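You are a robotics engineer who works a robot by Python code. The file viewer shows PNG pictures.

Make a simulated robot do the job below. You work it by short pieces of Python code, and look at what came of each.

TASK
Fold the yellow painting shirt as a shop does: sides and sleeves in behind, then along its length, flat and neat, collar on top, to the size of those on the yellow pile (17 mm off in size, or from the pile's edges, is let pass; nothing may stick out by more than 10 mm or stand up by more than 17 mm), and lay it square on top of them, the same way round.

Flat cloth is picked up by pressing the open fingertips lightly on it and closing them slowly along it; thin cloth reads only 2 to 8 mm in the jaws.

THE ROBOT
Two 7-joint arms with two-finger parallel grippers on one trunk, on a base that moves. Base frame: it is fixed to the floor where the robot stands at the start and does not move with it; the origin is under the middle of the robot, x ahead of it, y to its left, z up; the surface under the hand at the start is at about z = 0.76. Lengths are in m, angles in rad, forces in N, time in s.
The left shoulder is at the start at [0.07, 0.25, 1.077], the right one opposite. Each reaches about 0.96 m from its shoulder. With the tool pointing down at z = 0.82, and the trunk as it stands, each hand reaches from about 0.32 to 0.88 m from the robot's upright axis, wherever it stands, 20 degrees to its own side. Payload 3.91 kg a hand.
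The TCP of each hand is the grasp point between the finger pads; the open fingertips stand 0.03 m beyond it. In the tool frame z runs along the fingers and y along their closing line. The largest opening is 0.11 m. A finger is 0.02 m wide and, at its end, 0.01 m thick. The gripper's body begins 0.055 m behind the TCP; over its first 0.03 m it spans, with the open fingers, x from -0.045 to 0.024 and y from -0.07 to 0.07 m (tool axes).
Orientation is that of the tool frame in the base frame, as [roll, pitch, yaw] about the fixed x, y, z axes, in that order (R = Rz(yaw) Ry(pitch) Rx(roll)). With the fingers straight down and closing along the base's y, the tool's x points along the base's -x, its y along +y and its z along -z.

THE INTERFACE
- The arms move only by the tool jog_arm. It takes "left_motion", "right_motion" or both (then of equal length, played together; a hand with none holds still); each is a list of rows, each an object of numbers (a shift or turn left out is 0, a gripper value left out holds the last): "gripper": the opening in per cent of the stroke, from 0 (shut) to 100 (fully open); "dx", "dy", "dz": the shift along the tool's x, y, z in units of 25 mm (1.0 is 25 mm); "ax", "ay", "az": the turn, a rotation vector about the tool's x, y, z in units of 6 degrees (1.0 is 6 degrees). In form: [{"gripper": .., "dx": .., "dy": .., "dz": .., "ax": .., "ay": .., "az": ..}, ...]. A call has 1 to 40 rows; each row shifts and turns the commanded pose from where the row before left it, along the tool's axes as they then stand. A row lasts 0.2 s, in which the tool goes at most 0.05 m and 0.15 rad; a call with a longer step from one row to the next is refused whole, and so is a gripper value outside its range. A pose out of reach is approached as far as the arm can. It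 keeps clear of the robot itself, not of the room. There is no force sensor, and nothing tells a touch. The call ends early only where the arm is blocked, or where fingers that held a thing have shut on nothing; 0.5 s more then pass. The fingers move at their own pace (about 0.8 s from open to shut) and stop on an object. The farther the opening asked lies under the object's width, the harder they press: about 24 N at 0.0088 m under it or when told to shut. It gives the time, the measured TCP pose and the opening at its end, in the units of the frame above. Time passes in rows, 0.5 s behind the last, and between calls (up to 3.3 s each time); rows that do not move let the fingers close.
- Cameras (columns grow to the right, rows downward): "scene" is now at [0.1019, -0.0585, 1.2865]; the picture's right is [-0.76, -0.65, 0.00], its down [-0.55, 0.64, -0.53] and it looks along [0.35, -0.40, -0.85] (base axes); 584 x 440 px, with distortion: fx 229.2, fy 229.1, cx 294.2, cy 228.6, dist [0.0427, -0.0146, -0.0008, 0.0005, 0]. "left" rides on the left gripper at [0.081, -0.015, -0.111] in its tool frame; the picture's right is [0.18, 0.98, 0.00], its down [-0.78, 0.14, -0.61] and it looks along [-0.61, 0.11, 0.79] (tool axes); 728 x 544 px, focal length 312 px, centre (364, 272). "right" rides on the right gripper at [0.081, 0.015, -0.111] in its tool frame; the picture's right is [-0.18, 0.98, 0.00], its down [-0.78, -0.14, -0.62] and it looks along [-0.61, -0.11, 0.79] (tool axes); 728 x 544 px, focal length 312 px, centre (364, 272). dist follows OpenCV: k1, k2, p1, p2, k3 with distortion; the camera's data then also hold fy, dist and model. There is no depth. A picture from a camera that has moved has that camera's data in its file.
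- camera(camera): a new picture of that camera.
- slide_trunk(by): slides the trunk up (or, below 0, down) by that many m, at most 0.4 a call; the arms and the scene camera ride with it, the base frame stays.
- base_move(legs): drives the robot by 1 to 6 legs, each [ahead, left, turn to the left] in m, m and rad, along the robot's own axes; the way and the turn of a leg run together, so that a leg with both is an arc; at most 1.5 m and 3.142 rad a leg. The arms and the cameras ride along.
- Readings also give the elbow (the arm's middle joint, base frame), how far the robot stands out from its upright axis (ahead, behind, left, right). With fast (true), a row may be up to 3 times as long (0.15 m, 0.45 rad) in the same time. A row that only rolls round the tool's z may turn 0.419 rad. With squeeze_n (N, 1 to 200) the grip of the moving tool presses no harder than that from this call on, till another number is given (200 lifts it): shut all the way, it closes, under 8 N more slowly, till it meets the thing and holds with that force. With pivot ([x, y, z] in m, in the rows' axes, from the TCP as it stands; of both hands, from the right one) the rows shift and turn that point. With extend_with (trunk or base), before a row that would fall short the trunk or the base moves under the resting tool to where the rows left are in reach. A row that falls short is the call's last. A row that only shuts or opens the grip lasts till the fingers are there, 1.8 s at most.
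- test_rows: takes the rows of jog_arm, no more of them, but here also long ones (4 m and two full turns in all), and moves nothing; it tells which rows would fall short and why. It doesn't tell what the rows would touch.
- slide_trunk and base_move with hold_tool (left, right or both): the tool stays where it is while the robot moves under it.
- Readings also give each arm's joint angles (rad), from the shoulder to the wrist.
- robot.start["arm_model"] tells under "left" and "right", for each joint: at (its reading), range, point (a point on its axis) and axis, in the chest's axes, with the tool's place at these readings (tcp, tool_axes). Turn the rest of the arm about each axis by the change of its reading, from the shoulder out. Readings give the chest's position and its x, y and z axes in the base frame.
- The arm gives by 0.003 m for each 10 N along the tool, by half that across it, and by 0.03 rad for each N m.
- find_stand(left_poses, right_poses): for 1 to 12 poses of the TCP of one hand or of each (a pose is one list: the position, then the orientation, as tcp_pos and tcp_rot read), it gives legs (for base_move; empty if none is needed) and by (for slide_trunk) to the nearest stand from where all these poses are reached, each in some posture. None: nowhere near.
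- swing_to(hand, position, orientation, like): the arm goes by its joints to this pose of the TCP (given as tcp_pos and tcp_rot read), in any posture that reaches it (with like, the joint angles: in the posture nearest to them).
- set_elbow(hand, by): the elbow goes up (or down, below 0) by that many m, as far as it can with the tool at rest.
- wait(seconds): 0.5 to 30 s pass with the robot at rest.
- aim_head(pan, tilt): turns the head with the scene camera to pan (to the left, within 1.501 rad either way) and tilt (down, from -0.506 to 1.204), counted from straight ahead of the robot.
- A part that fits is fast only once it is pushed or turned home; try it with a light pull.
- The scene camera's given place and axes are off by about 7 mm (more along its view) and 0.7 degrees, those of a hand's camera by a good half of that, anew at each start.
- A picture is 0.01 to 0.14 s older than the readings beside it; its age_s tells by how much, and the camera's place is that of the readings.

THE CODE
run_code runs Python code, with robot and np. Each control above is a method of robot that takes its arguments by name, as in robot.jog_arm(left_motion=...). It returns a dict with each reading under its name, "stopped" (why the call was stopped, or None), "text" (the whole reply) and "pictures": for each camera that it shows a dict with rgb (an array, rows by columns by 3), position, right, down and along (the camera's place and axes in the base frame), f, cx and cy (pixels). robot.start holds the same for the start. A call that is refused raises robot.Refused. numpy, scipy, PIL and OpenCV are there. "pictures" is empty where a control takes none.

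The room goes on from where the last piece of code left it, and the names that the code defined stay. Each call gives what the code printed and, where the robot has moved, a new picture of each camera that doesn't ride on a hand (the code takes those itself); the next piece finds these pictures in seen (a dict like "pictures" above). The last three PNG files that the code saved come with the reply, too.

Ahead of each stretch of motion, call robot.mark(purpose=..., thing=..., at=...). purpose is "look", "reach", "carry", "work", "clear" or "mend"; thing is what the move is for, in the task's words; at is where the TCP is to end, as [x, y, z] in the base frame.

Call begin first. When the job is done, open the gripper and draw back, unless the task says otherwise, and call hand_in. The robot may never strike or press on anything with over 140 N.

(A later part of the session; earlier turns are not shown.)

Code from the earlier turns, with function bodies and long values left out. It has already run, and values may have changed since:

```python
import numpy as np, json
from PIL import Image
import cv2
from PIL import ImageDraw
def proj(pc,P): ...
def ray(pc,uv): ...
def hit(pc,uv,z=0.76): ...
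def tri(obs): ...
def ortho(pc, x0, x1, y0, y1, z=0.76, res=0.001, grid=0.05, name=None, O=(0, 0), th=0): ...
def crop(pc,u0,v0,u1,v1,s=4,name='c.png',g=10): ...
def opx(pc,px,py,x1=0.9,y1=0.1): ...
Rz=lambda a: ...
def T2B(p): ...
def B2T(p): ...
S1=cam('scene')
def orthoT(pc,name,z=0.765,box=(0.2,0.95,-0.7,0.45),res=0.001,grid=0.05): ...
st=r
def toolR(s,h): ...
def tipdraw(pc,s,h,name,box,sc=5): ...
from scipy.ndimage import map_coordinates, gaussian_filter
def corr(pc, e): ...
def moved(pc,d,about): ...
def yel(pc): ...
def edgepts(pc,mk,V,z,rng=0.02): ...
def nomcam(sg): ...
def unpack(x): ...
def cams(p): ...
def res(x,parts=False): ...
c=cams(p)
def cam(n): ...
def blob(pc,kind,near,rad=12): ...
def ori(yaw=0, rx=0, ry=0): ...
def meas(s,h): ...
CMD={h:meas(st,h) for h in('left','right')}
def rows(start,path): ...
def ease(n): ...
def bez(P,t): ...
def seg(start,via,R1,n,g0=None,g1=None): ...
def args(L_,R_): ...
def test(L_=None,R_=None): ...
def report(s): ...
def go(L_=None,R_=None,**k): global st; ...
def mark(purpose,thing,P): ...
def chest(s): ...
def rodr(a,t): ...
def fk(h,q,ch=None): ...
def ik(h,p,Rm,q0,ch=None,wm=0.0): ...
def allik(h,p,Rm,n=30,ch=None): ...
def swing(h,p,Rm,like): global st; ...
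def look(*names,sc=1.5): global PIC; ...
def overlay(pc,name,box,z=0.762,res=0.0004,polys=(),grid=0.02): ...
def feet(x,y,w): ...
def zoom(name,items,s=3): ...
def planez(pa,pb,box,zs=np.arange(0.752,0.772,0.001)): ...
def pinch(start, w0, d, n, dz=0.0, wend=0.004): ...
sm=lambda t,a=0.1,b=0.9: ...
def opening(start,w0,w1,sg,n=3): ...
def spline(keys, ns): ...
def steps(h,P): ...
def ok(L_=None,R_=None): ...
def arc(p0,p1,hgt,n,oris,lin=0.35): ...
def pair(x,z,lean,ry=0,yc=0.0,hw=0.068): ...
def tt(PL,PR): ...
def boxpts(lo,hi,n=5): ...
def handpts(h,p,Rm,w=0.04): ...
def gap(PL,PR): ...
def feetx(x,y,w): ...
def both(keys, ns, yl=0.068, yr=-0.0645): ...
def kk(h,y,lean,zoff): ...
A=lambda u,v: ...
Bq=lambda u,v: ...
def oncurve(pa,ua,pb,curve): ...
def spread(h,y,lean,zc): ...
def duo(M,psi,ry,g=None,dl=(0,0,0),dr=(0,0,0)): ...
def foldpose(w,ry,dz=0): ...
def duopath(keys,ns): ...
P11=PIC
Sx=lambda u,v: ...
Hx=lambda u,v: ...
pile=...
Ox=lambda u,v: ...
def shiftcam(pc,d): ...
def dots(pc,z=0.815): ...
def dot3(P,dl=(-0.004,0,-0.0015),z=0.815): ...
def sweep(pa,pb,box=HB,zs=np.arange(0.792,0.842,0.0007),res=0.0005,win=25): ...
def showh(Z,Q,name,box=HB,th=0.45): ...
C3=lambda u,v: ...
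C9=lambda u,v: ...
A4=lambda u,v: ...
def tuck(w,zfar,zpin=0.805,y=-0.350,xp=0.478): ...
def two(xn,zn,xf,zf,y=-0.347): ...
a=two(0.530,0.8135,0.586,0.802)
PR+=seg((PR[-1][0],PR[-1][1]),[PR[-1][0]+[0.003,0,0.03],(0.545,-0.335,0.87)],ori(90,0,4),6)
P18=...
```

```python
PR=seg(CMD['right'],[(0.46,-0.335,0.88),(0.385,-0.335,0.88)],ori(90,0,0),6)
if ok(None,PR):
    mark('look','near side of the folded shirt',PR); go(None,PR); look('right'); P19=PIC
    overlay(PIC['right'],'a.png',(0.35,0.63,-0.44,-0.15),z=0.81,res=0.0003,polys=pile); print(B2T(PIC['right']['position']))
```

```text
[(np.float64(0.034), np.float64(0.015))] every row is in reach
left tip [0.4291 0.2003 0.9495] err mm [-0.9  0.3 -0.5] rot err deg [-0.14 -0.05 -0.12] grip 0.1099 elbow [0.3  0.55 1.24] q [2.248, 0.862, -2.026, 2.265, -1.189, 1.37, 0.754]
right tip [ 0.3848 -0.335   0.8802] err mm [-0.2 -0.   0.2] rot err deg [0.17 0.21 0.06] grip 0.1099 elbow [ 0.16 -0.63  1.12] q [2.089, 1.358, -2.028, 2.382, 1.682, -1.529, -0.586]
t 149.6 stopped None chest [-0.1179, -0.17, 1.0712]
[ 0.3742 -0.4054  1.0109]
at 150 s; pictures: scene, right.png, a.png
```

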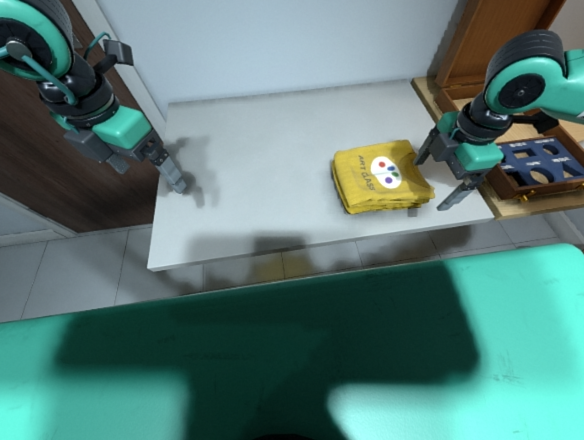

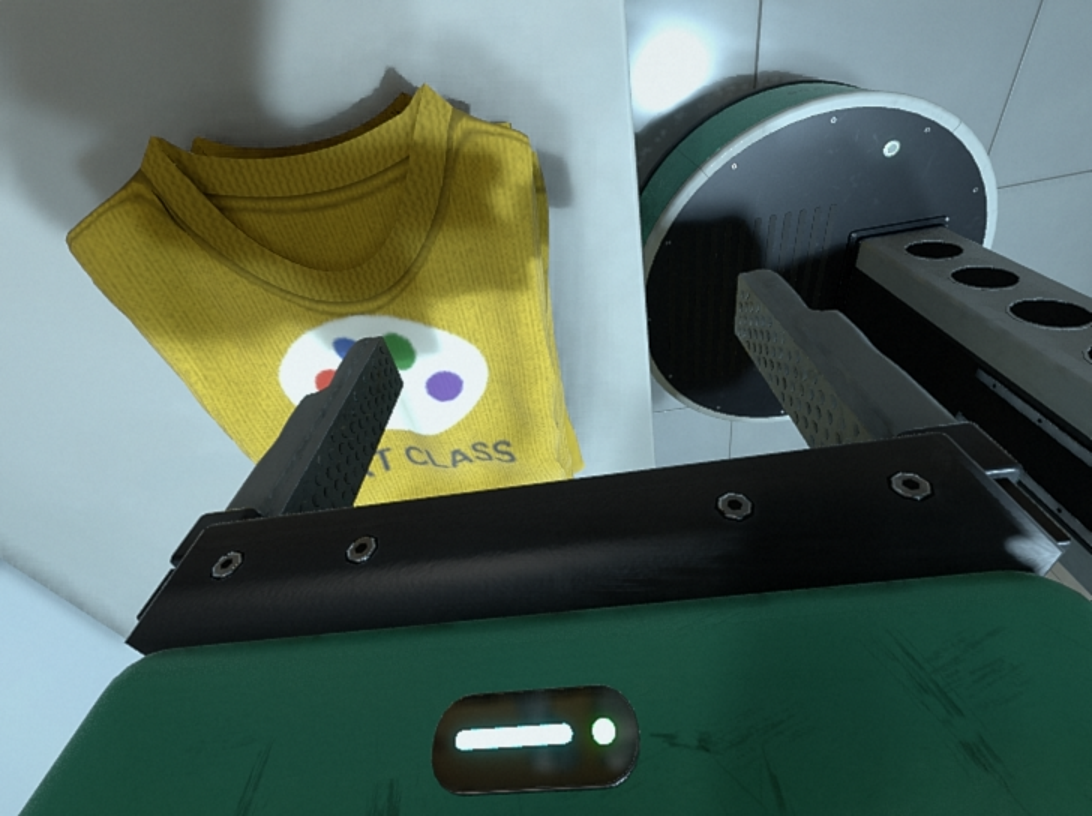

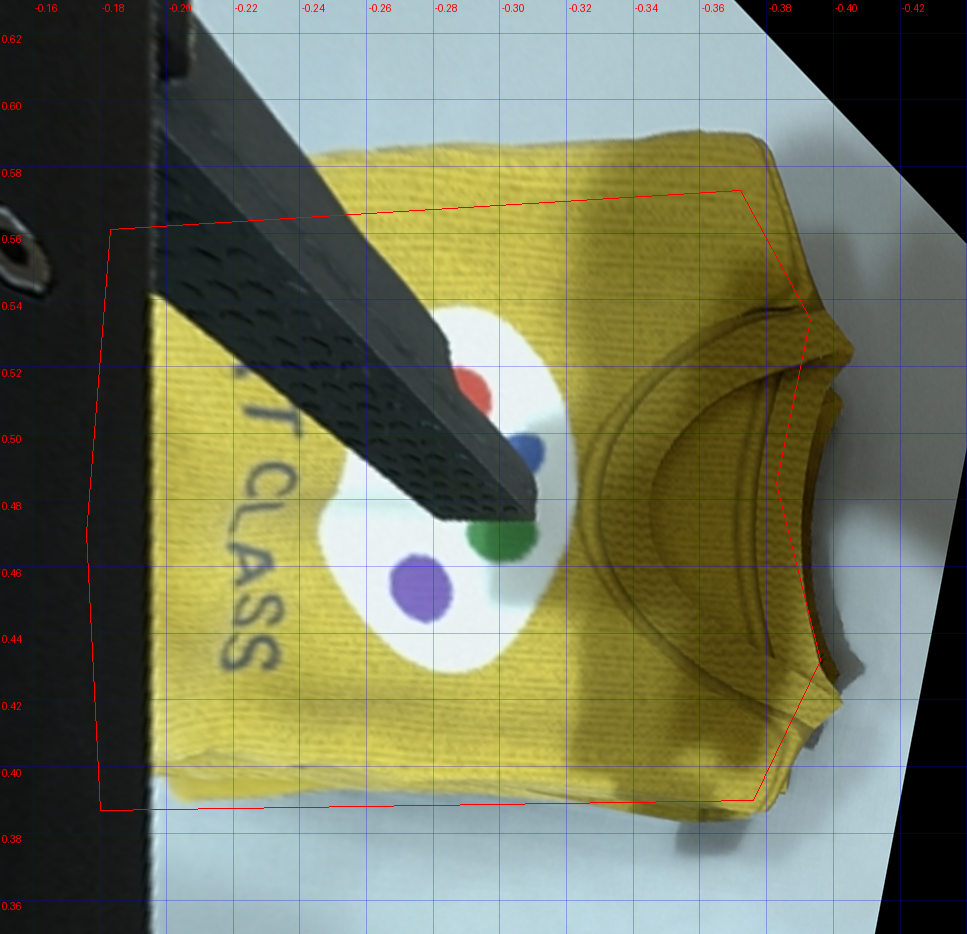

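```python
def enh(pc,box,z,name,res=0.0001):
    a=orthoT(pc,None,z=z,box=box,res=res,grid=0).astype(np.float32); g=a[...,:2].mean(-1); g=g/gaussian_filter(g,80)
    im=np.clip(128+(g-1)*330,0,255).astype(np.uint8); I=Image.fromarray(im).convert('RGB'); D=ImageDraw.Draw(I)
    for x in np.arange(np.ceil(box[0]*100)/100,box[1],0.01): v=(box[1]-x)/res; D.line([(0,v),(30,v)],fill='red'); D.text((32,v-5),f'{x:.2f}',fill='red')
    for y in np.arange(np.ceil(box[2]*100)/100,box[3],0.01): u=(box[3]-y)/res; D.line([(u,0),(u,15)],fill='red'); D.text((u-12,17),f'{y:.2f}',fill='red')
    I.save(name)
enh(P19['right'],(0.37,0.42,-0.40,-0.27),0.81,'a.png'); enh(P18['right'],(0.545,0.595,-0.40,-0.27),0.815,'b.png')
Z,Q=sweep(P18['right'],P19['right'],win=21); showh(Z,Q,'h.png',th=0.45)
```

```text
[-1.6 13.1 22.2 27.1 39.7] 0.3948076923076923
at 150 s; pictures: a.png, b.png, h.png
```

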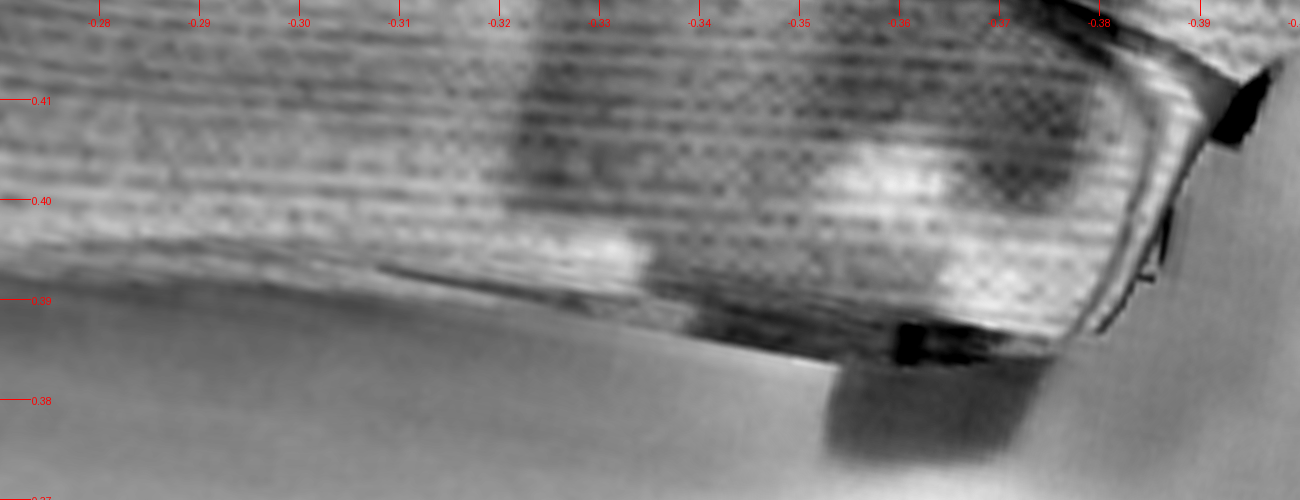

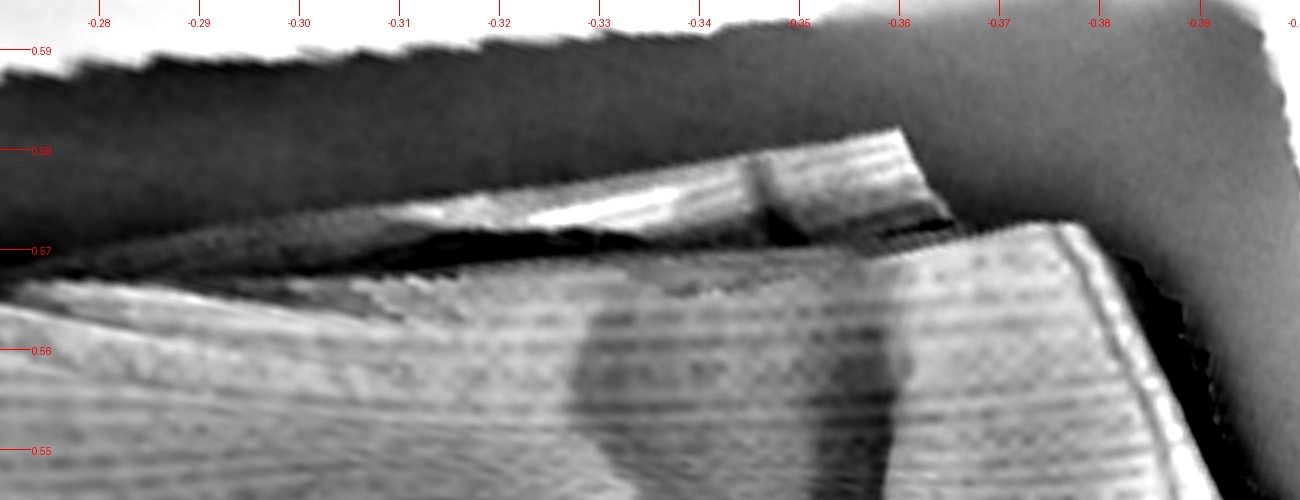

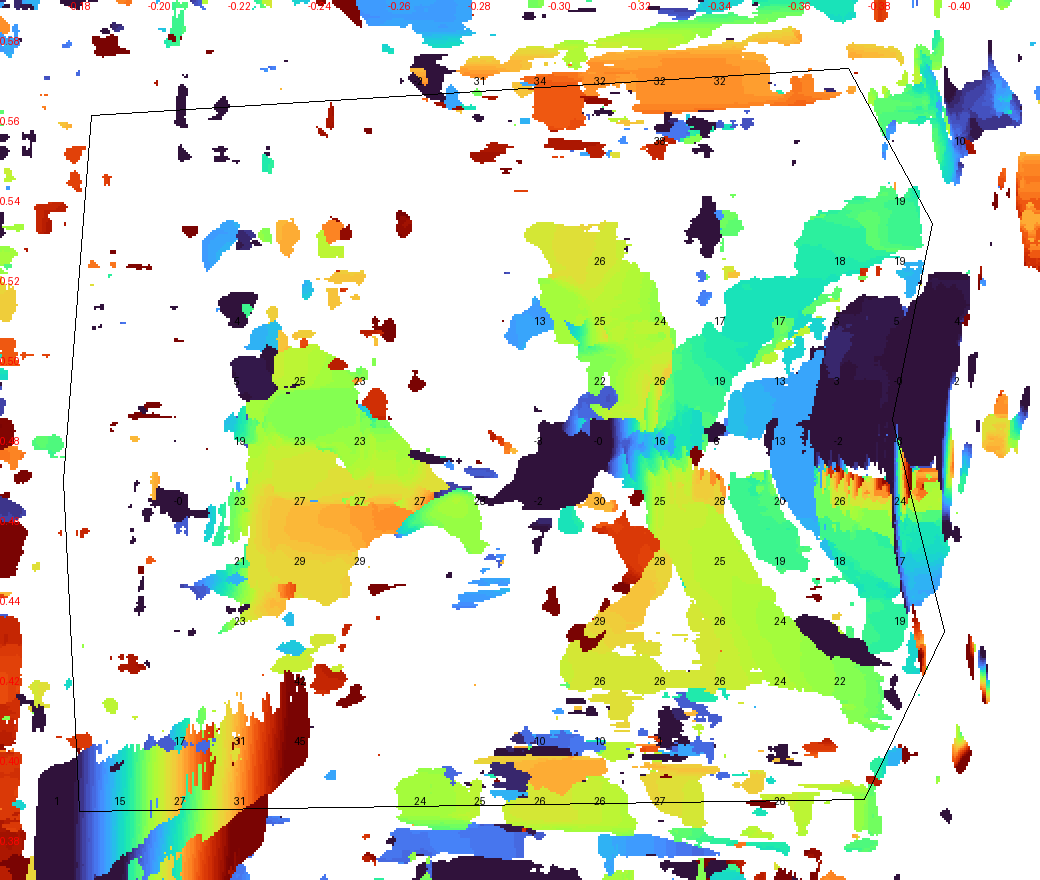

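```python
crop(S1,400,60,584,240,6,'a.png'); crop(P11['left'],370,100,600,230,5,'b.png'); crop(P11['right'],360,60,590,230,5,'c.png')
```

```text
at 150 s; pictures: a.png, b.png, c.png
```

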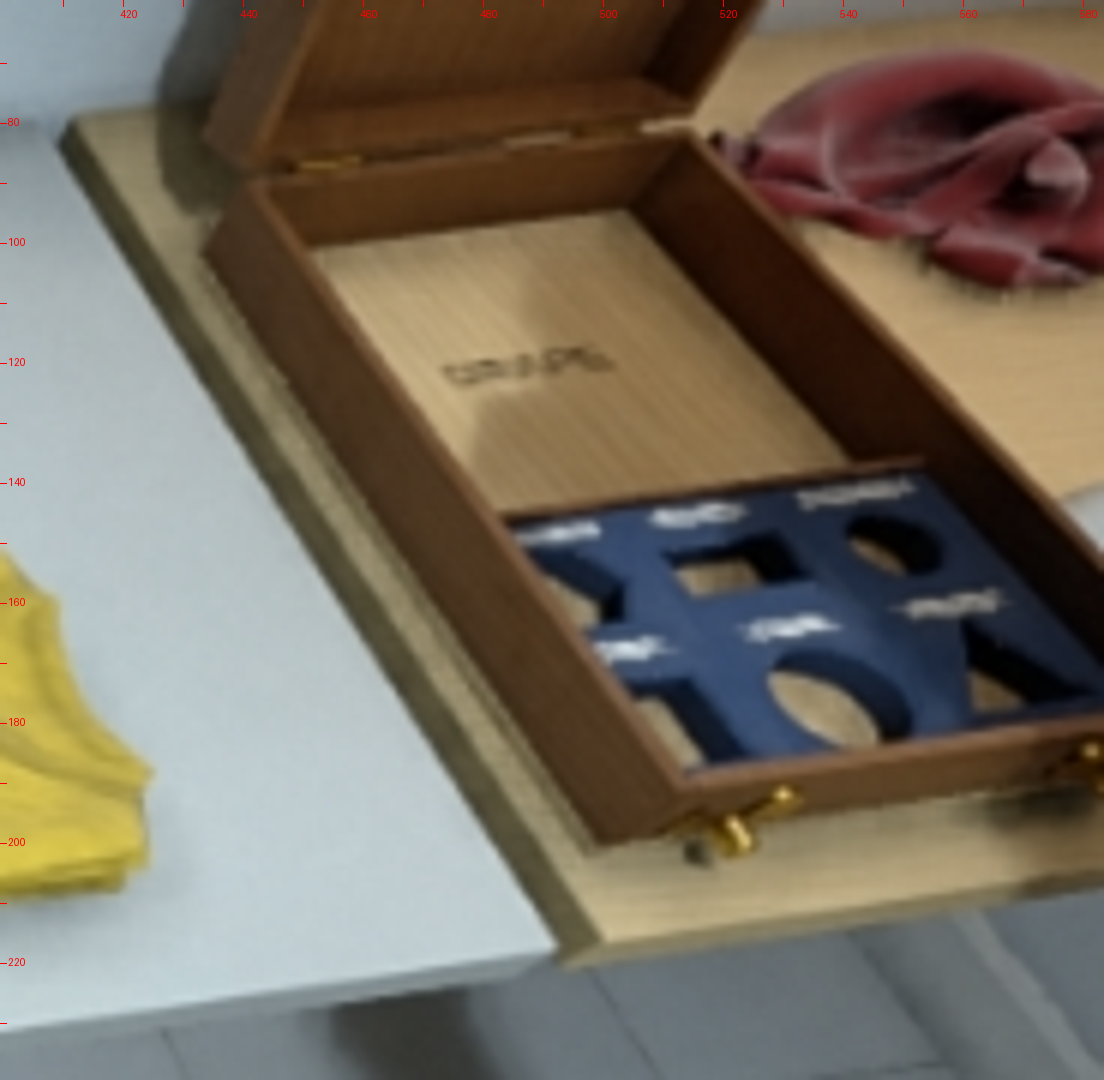

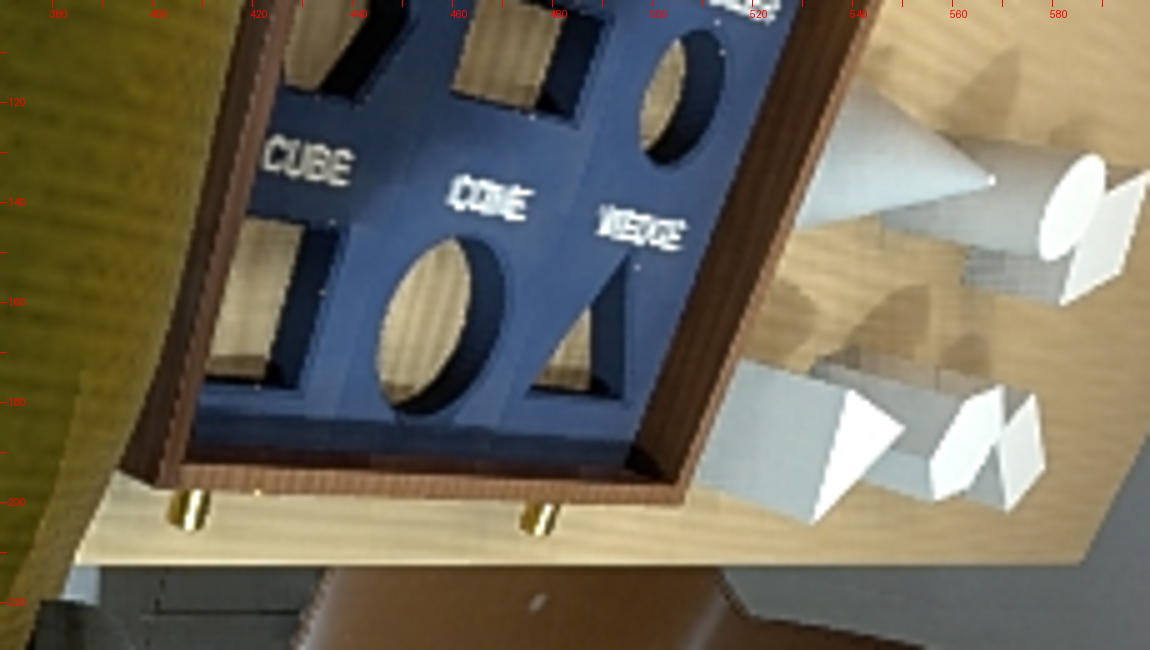

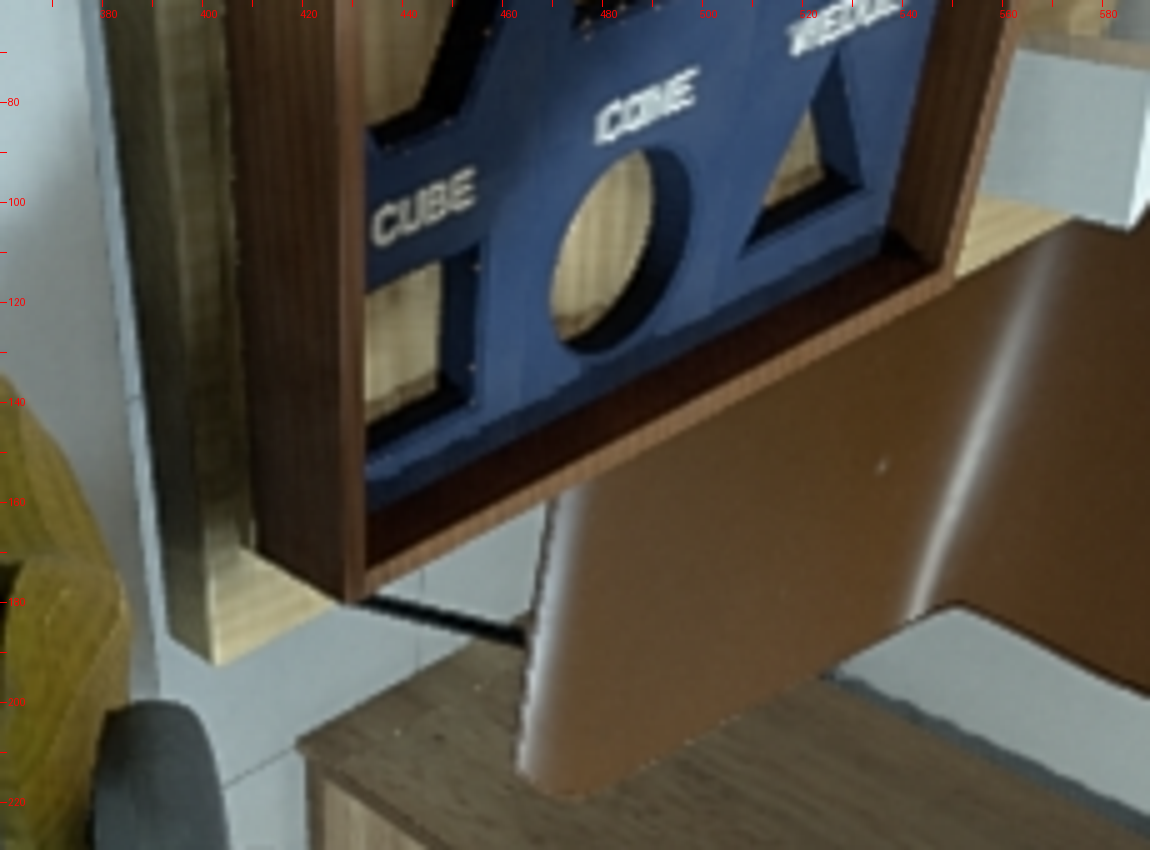

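```python
Sa=lambda u,v:np.array([400+u/6-.5,60+v/6-.5]); Lb=lambda u,v:np.array([370+u/5-.5,100+v/5-.5]); Rc=lambda u,v:np.array([360+u/5-.5,60+v/5-.5])
ll=shiftcam(P11['left'],(-0.004,0,-0.0015))
for nm,ob in(('rim',[(c['S1'],Sa(676,792)),(ll,Lb(160,488)),(P11['right'],Rc(345,603))]),('box foot',[(c['S1'],Sa(600,845)),(P11['right'],Rc(248,547))]),('desk',[(c['S1'],Sa(600,945)),(P11['right'],Rc(215,667))])):
    X,e=tri(ob); print(nm,B2T(X).round(3),np.round(e,1))
zr_=B2T(tri([(c['S1'],Sa(676,792)),(ll,Lb(160,488)),(P11['right'],Rc(345,603))])[0])[2]
print(B2T(hit(c['S1'],Sa(248,185),zr_)))
```

```text
rim [ 0.381 -0.592  0.803] [0.8 0.8 1.6]
box foot [ 0.382 -0.592  0.761] [2.1 2.6]
desk [ 0.34 -0.58  0.75] [0.7 0.8]
[ 0.7878 -0.5966  0.8027]
at 150 s; pictures: none, as the robot has not moved
```

```python
PR=seg(CMD['right'],[(0.45,-0.40,0.92),(0.555,-0.45,0.89),(0.555,-0.435,0.84)],ori(180,68,0),18,g1=0.03)
q=st['right_joint angles']; CH=chest(st)
for p_ in PR[2::3]:
    q,e,m=ik('right',p_[0],p_[1],q,wm=0.2); H_=handpts('right',p_[0],p_[1],0.06)
    print(p_[0].round(2),q.round(2),round(m,2),'elbow',fk('right',q)[2][3].round(2),'low',H_[:,2].min().round(3),'low over box',H_[H_[:,1]<-0.58][:,2].min().round(3) if (H_[:,1]<-0.58).any() else None)
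if ok(None,PR):
    mark('reach','hem corner that sticks out of the folded shirt',PR); go(None,PR); look('right'); P20=PIC
```

```text
[ 0.41 -0.36  0.89] [ 1.56  1.48 -1.44  2.32  1.66 -1.51 -0.9 ] 0.19 elbow [ 0.12 -0.64  1.07] low 0.884 low over box None
[ 0.45 -0.39  0.9 ] [ 1.34  1.58 -1.25  2.18  1.77 -1.3  -1.4 ] 0.34 elbow [ 0.09 -0.64  1.07] low 0.881 low over box None
[ 0.49 -0.42  0.89] [ 1.17  1.58 -1.18  1.94  2.06 -1.13 -2.04] 0.57 elbow [ 0.09 -0.64  1.07] low 0.864 low over box 0.944
[ 0.53 -0.43  0.88] [ 0.63  1.44 -0.67  1.67  2.31 -1.22 -2.61] 0.39 elbow [ 0.12 -0.64  1.03] low 0.838 low over box 0.903
[ 0.55 -0.44  0.86] [ 0.39  0.94  0.    1.43  1.99 -1.74 -2.77] 0.24 elbow [ 0.18 -0.57  0.86] low 0.812 low over box 0.852
[ 0.56 -0.44  0.84] [ 0.46  0.85 -0.01  1.28  2.02 -1.87 -2.98] 0.02 elbow [ 0.21 -0.54  0.84] low 0.794 low over box 0.826
[(np.float64(0.019), np.float64(0.134))] every row is in reach
left tip [0.4288 0.2    0.9497] err mm [-1.2 -0.  -0.3] rot err deg [-0.14 -0.05 -0.12] grip 0.1099 elbow [0.3  0.55 1.24] q [2.248, 0.864, -2.023, 2.267, -1.19, 1.372, 0.756]
right tip [ 0.5549 -0.4346  0.8402] err mm [-0.1  0.4  0.2] rot err deg [ 0.1   0.11 -0.27] grip 0.0297 elbow [ 0.19 -0.56  0.86] q [0.454, 0.925, -0.11, 1.306, 2.11, -1.791, -3.009]
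t 155.3 stopped None chest [-0.1178, -0.1704, 1.0711]
at 155 s; pictures: scene, right.png
```

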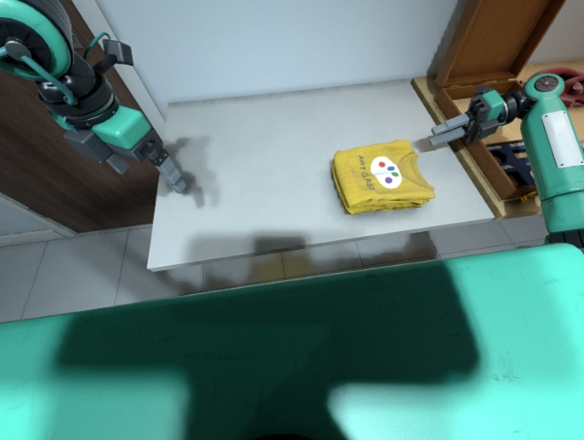

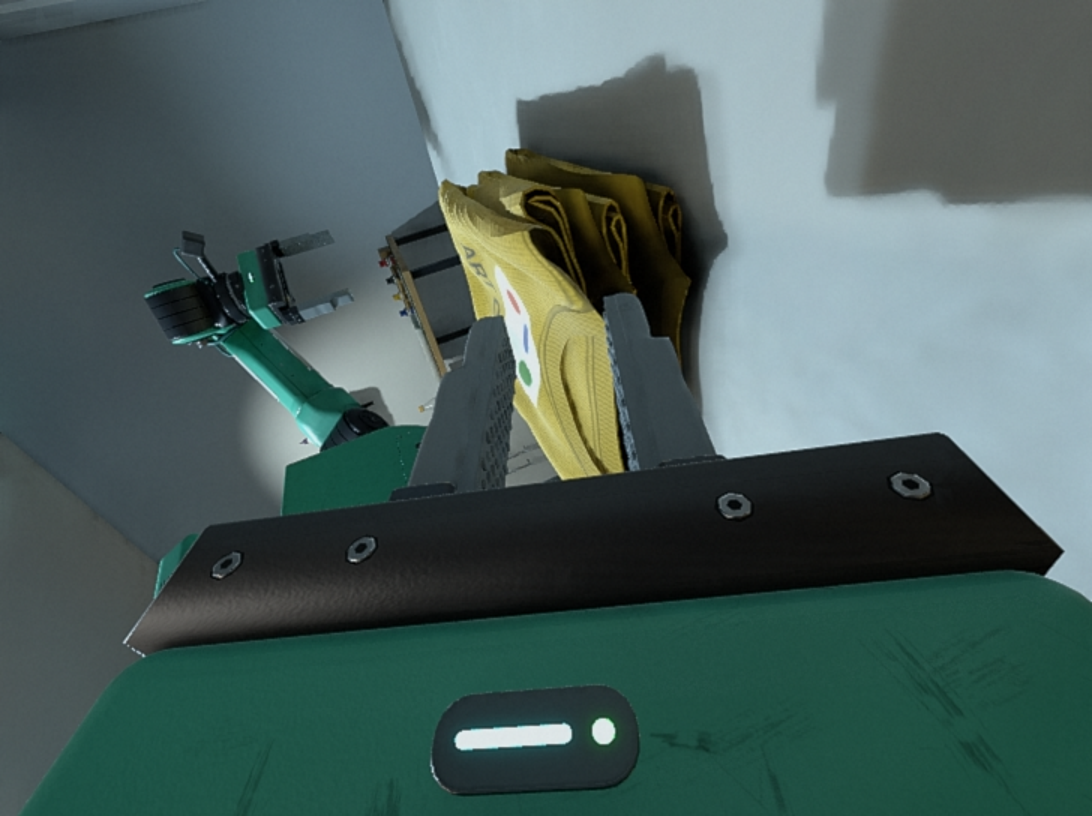

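```python
def vortho(pc,y,box,res,name,gam=0.6):
    x0,x1,z0,z1=box; xs=np.arange(x0,x1,res); zs=np.arange(z1,z0,-res); X,Z=np.meshgrid(xs,zs)
    uv=np.nan_to_num(proj(pc,T2B(np.stack([X,np.full_like(X,y),Z],-1))),nan=-10).astype(np.float32)
    im=cv2.remap(pc['rgb'],uv[...,0],uv[...,1],cv2.INTER_CUBIC); im=(255*(im/255.)**gam).astype(np.uint8); I=Image.fromarray(im); D=ImageDraw.Draw(I,'RGBA')
    for x in np.arange(np.ceil(x0*100)/100,x1,0.01): u=(x-x0)/res; D.line([(u,0),(u,I.height)],fill=(0,0,255,50)); D.text((u+2,2),f'{x:.2f}',fill=(255,0,0,255))
    for z in np.arange(np.ceil(z0*100)/100,z1,0.01): v=(z1-z)/res; D.line([(0,v),(I.width,v)],fill=(0,0,255,50)); D.text((2,v),f'{z:.2f}',fill=(255,0,0,255))
    I.save(name)
print(B2T(P20['right']['position']))
vortho(P20['right'],-0.363,(0.48,0.64,0.755,0.86),0.000125,'a.png')
```

```text
[ 0.6239 -0.5593  0.8796]
at 155 s; pictures: a.png
```

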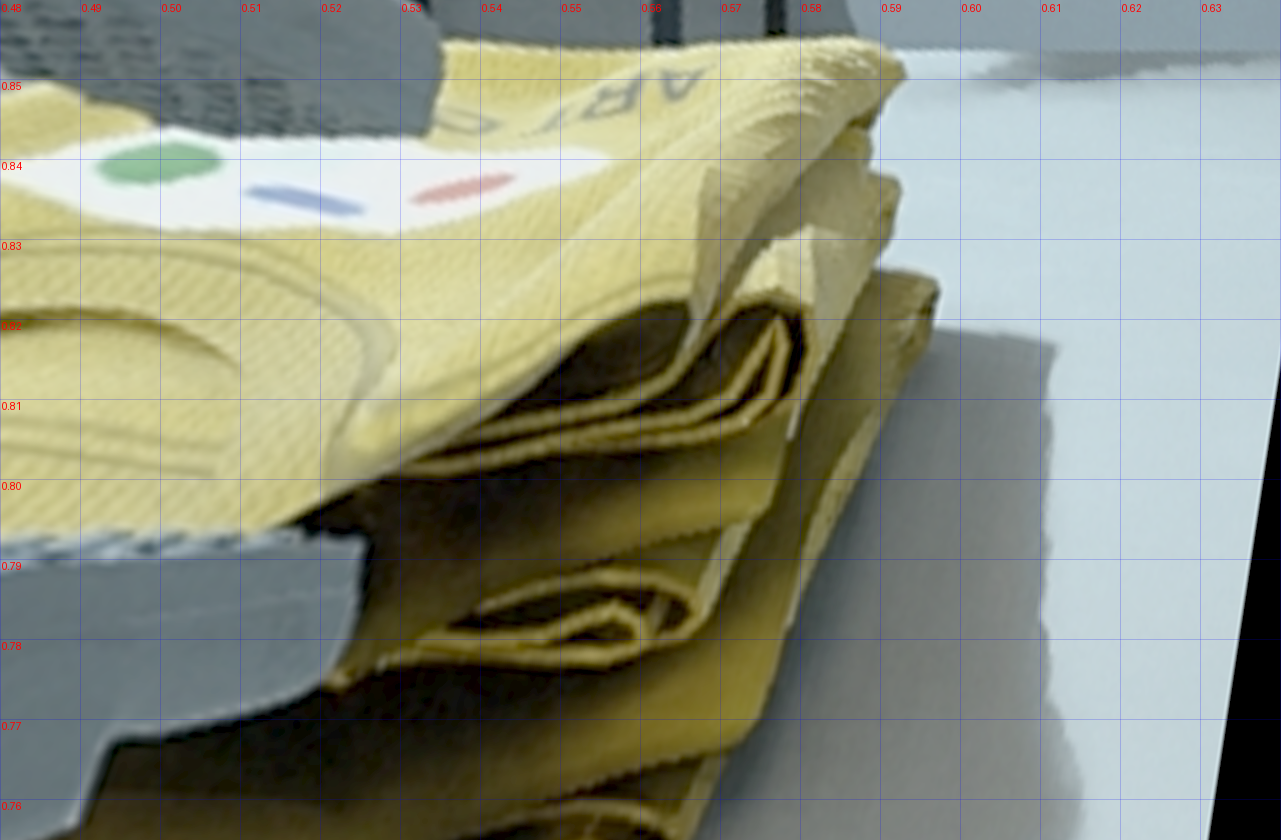

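```python
OLp=ori(90,-28,0)
PL=seg(CMD['left'],[(0.50,-0.05,0.95),(0.557,-0.31,0.92),(0.557,-0.322,0.865)],OLp,18,g1=0.04)
if ok(PL,None):
    mark('reach','far edge of the folded shirt',PL); go(PL,None); look('left'); P21=PIC
    pl=meas(st,'left')[0]
    overlay(PIC['left'],'a.png',(0.48,0.62,-0.42,-0.15),z=0.826,res=0.00025,polys=pile+feetx(pl[0],pl[1],0.04)); print(B2T(PIC['left']['position']))
    vortho(PIC['right'],-0.363,(0.48,0.64,0.775,0.9),0.00016,'b.png')
```

```text
[(np.float64(0.047), np.float64(0.082))] every row is in reach
left tip [ 0.5564 -0.3213  0.866 ] err mm [-0.6  0.7  1. ] rot err deg [-0.02 -0.18  0.16] grip 0.0395 elbow [0.46 0.14 1.11] q [1.665, -0.225, -1.723, 1.159, -1.318, 0.967, -0.225]
right tip [ 0.5558 -0.4348  0.8405] err mm [0.8 0.2 0.5] rot err deg [ 0.22  0.11 -0.21] grip 0.0297 elbow [ 0.2  -0.56  0.86] q [0.452, 0.913, -0.093, 1.311, 2.096, -1.799, -2.998]
t 159.9 stopped None chest [-0.1178, -0.1724, 1.0713]
[ 0.5701 -0.3258  1.0268]
at 160 s; pictures: scene, left.png, a.png, b.png
```

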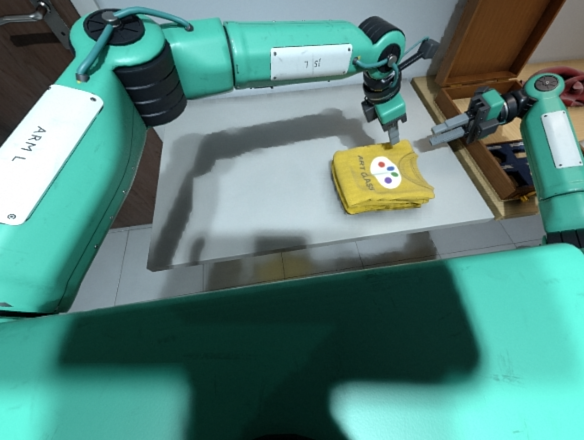

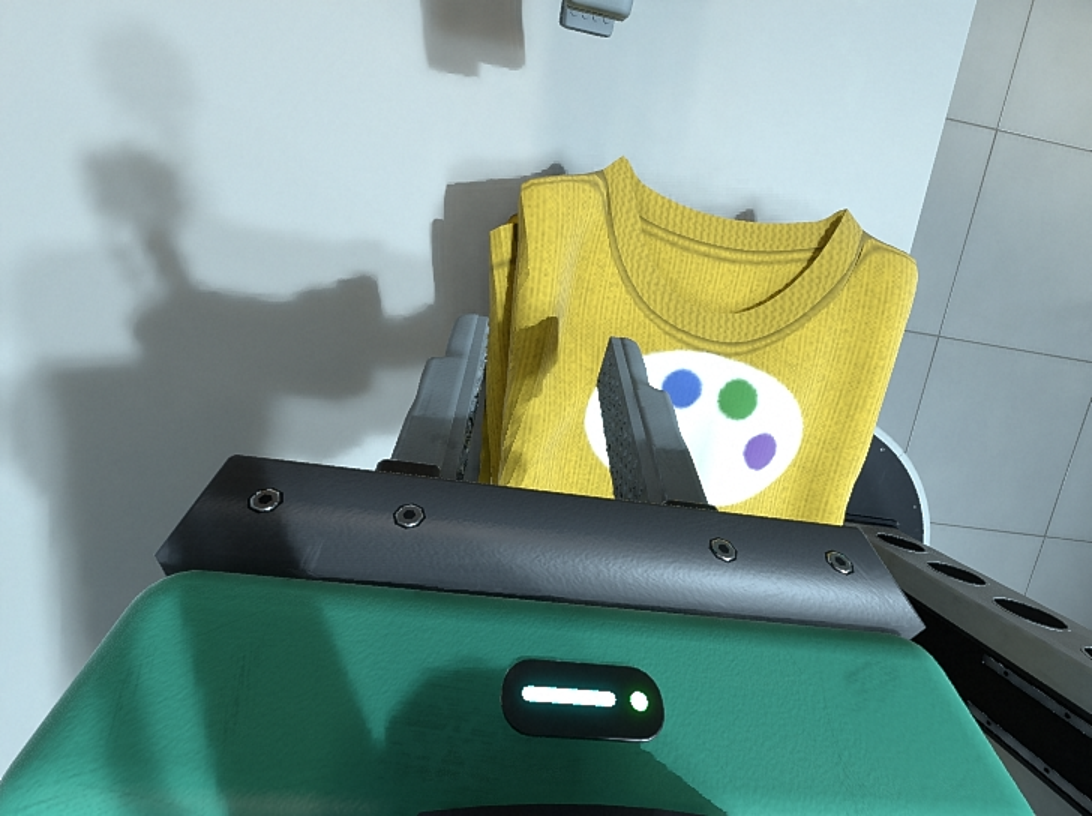

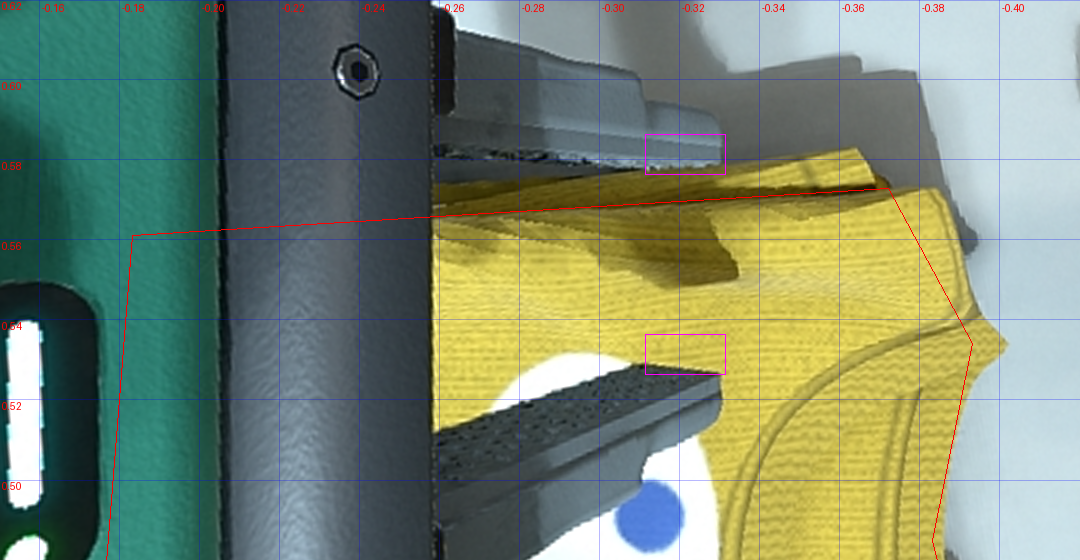

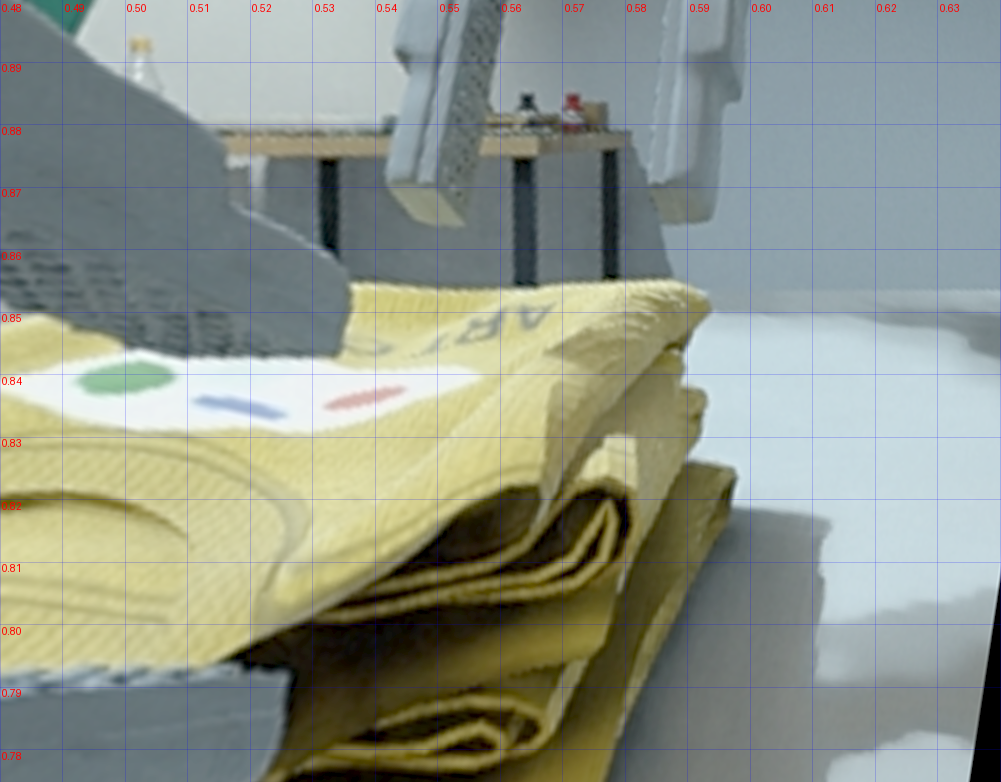

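```python
import inspect
print(CMD)
print(meas(st,'left'),meas(st,'right'))
```

```text
{'left': (array([ 0.557, -0.322,  0.865]), array([[-0.    , -1.    ,  0.    ],
       [-0.8829, -0.    , -0.4695],
       [ 0.4695, -0.    , -0.8829]])), 'right': (array([ 0.555, -0.435,  0.84 ]), array([[ 1.    ,  0.    , -0.    ],
       [ 0.    , -0.3746,  0.9272],
       [ 0.    , -0.9272, -0.3746]]))}
(array([ 0.5564, -0.3213,  0.866 ]), array([[ 0.001 , -1.    ,  0.0041],
       [-0.8828, -0.0028, -0.4697],
       [ 0.4697, -0.0032, -0.8828]])) (array([ 0.5558, -0.4348,  0.8405]), array([[ 1.    , -0.0032,  0.0027],
       [-0.0037, -0.3711,  0.9286],
       [-0.002 , -0.9286, -0.3711]]))
at 160 s; pictures: none, as the robot has not moved
```

```python
look('left','right','scene')
```

```text
at 160 s; pictures: left.png, right.png, scene.png
```

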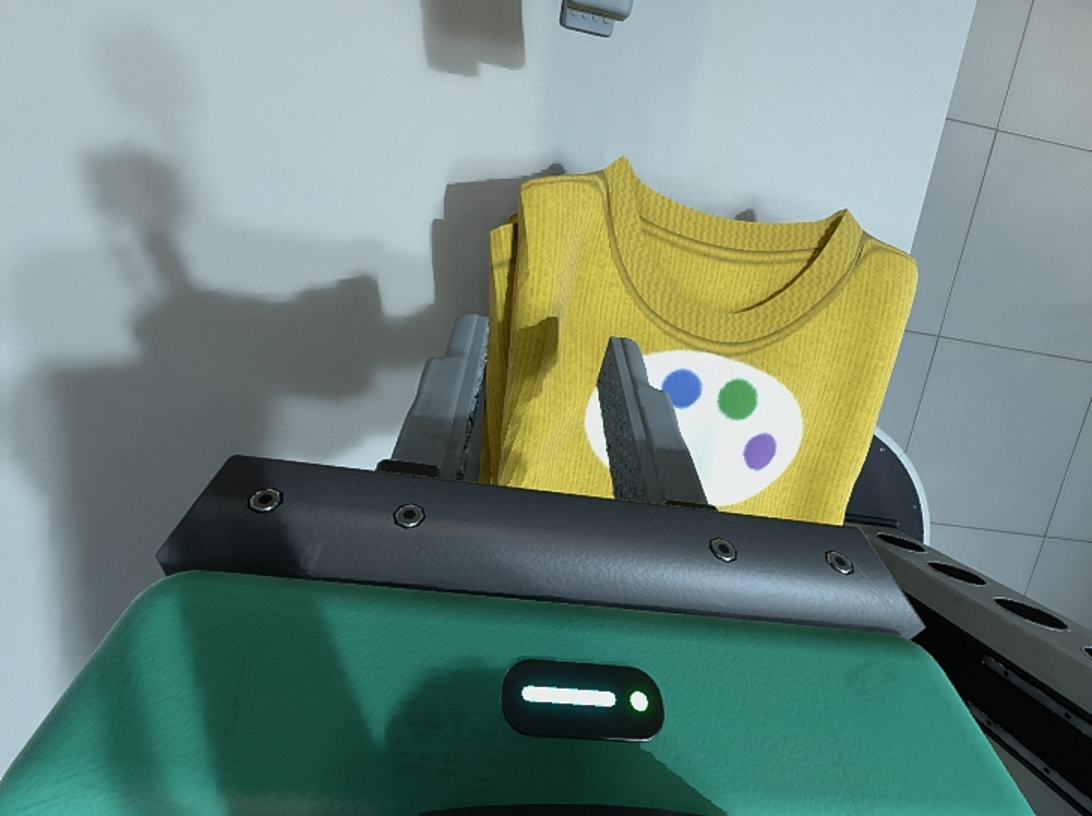

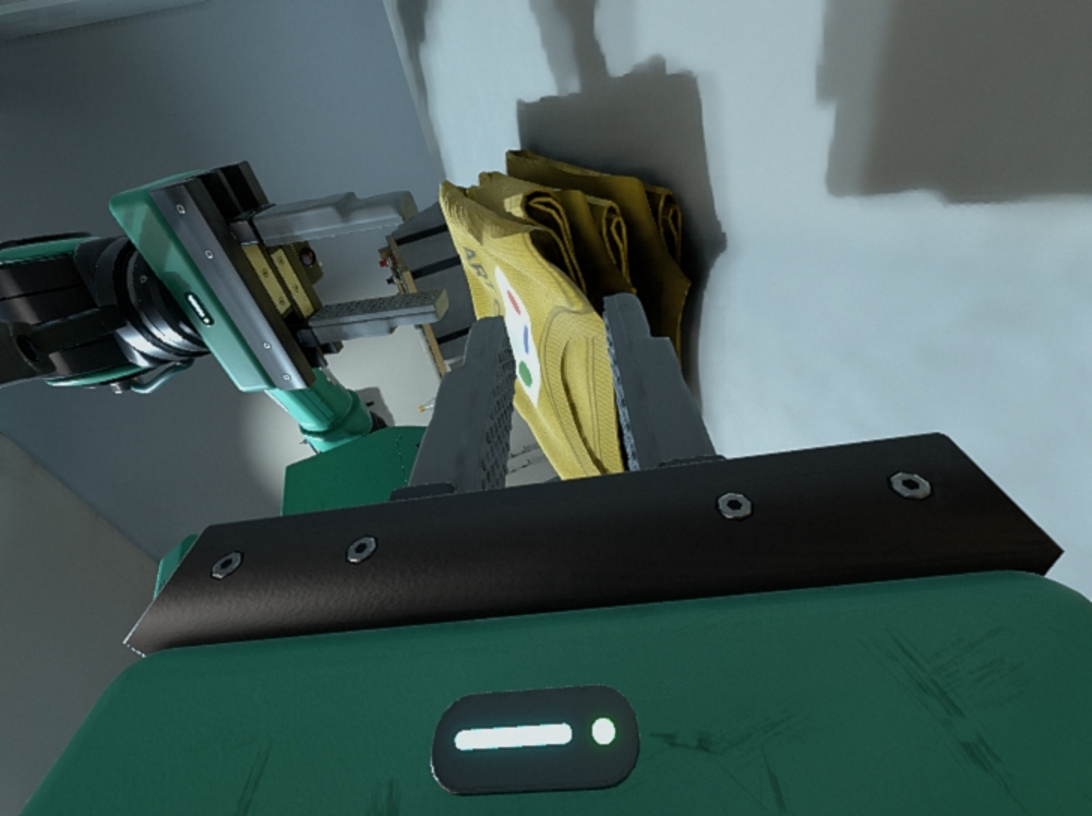

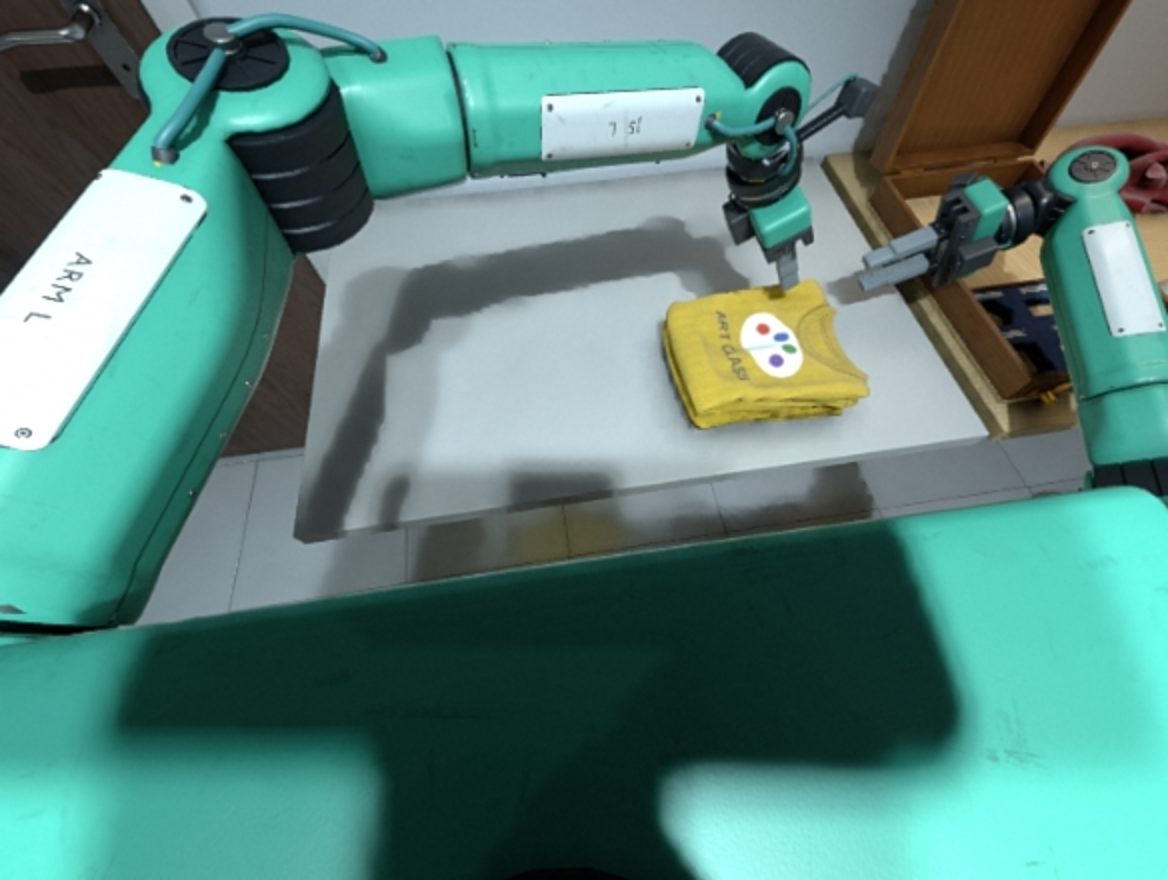

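```python
vortho(PIC['right'],-0.36,(0.52,0.61,0.77,0.86),0.0001,'v.png')
overlay(PIC['left'],'o.png',(0.50,0.61,-0.42,-0.28),z=0.825,res=0.00015,polys=feetx(0.554,-0.322,0.04),grid=0.01)
```

```text
at 160 s; pictures: v.png, o.png
```

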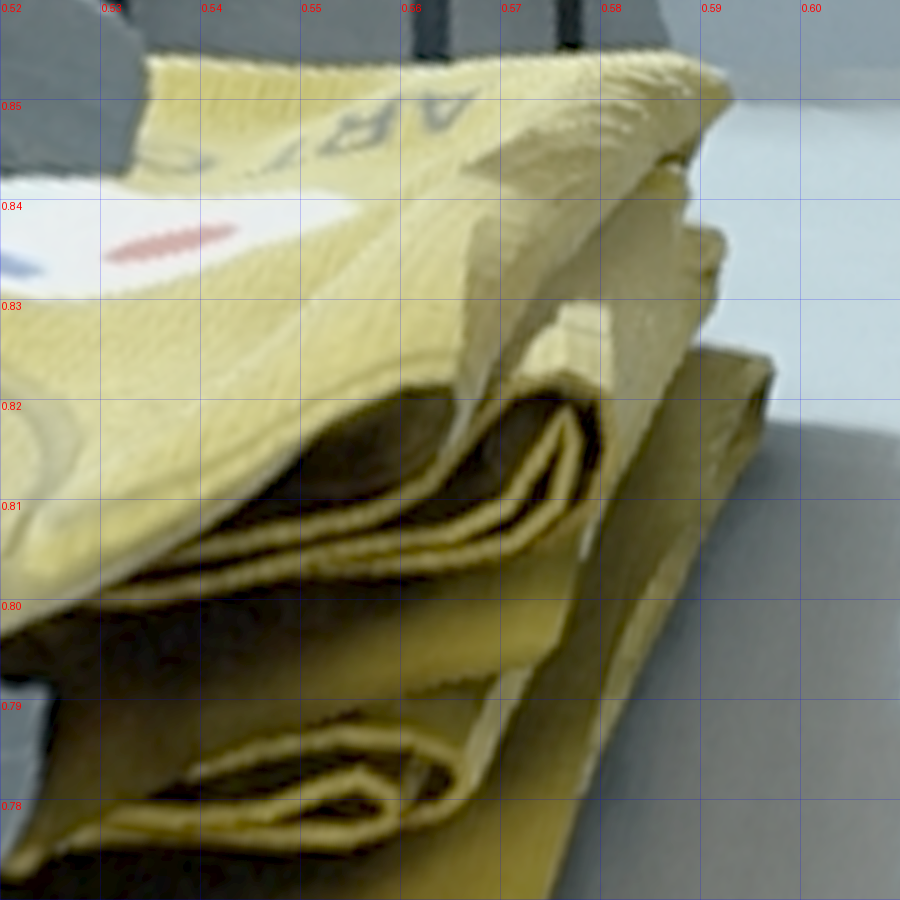

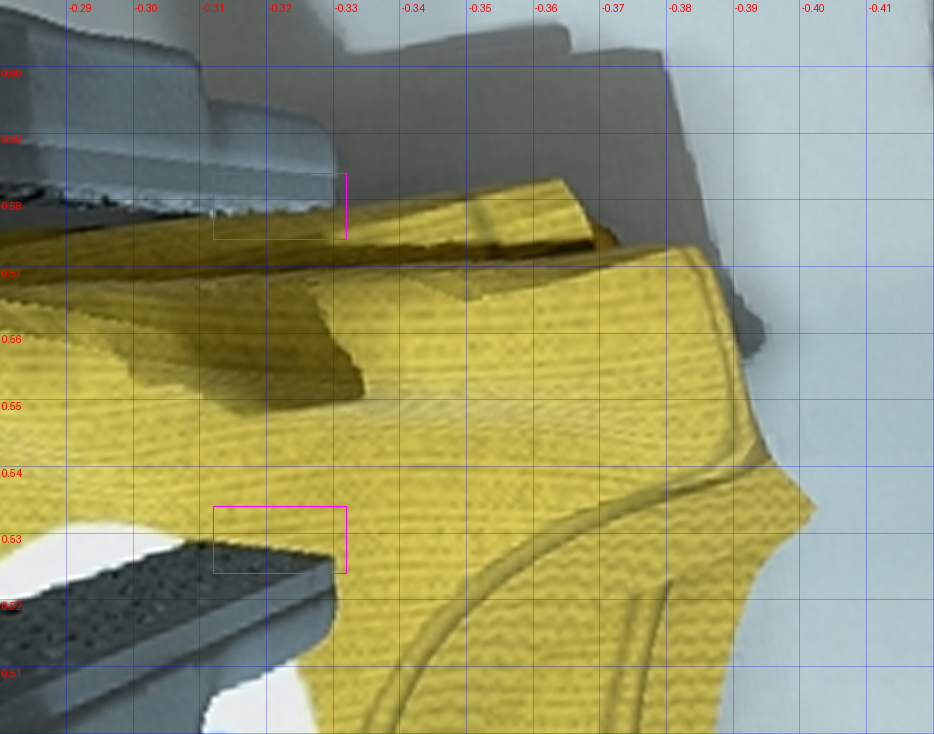

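```python
p0=CMD['left'][0]
PL=seg(CMD['left'],[(0.554,-0.322,0.85),(0.5535,-0.322,0.8255)],OLp,4,g1=0.04)
PL+=[(PL[-1][0],OLp,0.04)]
if ok(PL):
    mark('mend','yellow painting shirt: top half\'s far edge',PL); go(PL)
look('left','right')
vortho(PIC['right'],-0.335,(0.50,0.61,0.78,0.88),0.00012,'v.png')
```

```text
[(np.float64(0.013), np.float64(0.0))] every row is in reach
left tip [ 0.5531 -0.3213  0.8267] err mm [-0.4  0.7  1.2] rot err deg [-0.02 -0.18  0.16] grip 0.0395 elbow [0.46 0.14 1.08] q [1.613, -0.23, -1.765, 1.162, -1.354, 0.918, -0.22]
right tip [ 0.5558 -0.4349  0.8404] err mm [0.8 0.1 0.4] rot err deg [ 0.1   0.11 -0.27] grip 0.0297 elbow [ 0.2  -0.56  0.86] q [0.452, 0.913, -0.093, 1.311, 2.094, -1.799, -2.998]
t 161.1 stopped None chest [-0.1177, -0.1725, 1.0713]
at 161 s; pictures: scene, left.png, right.png, v.png
```

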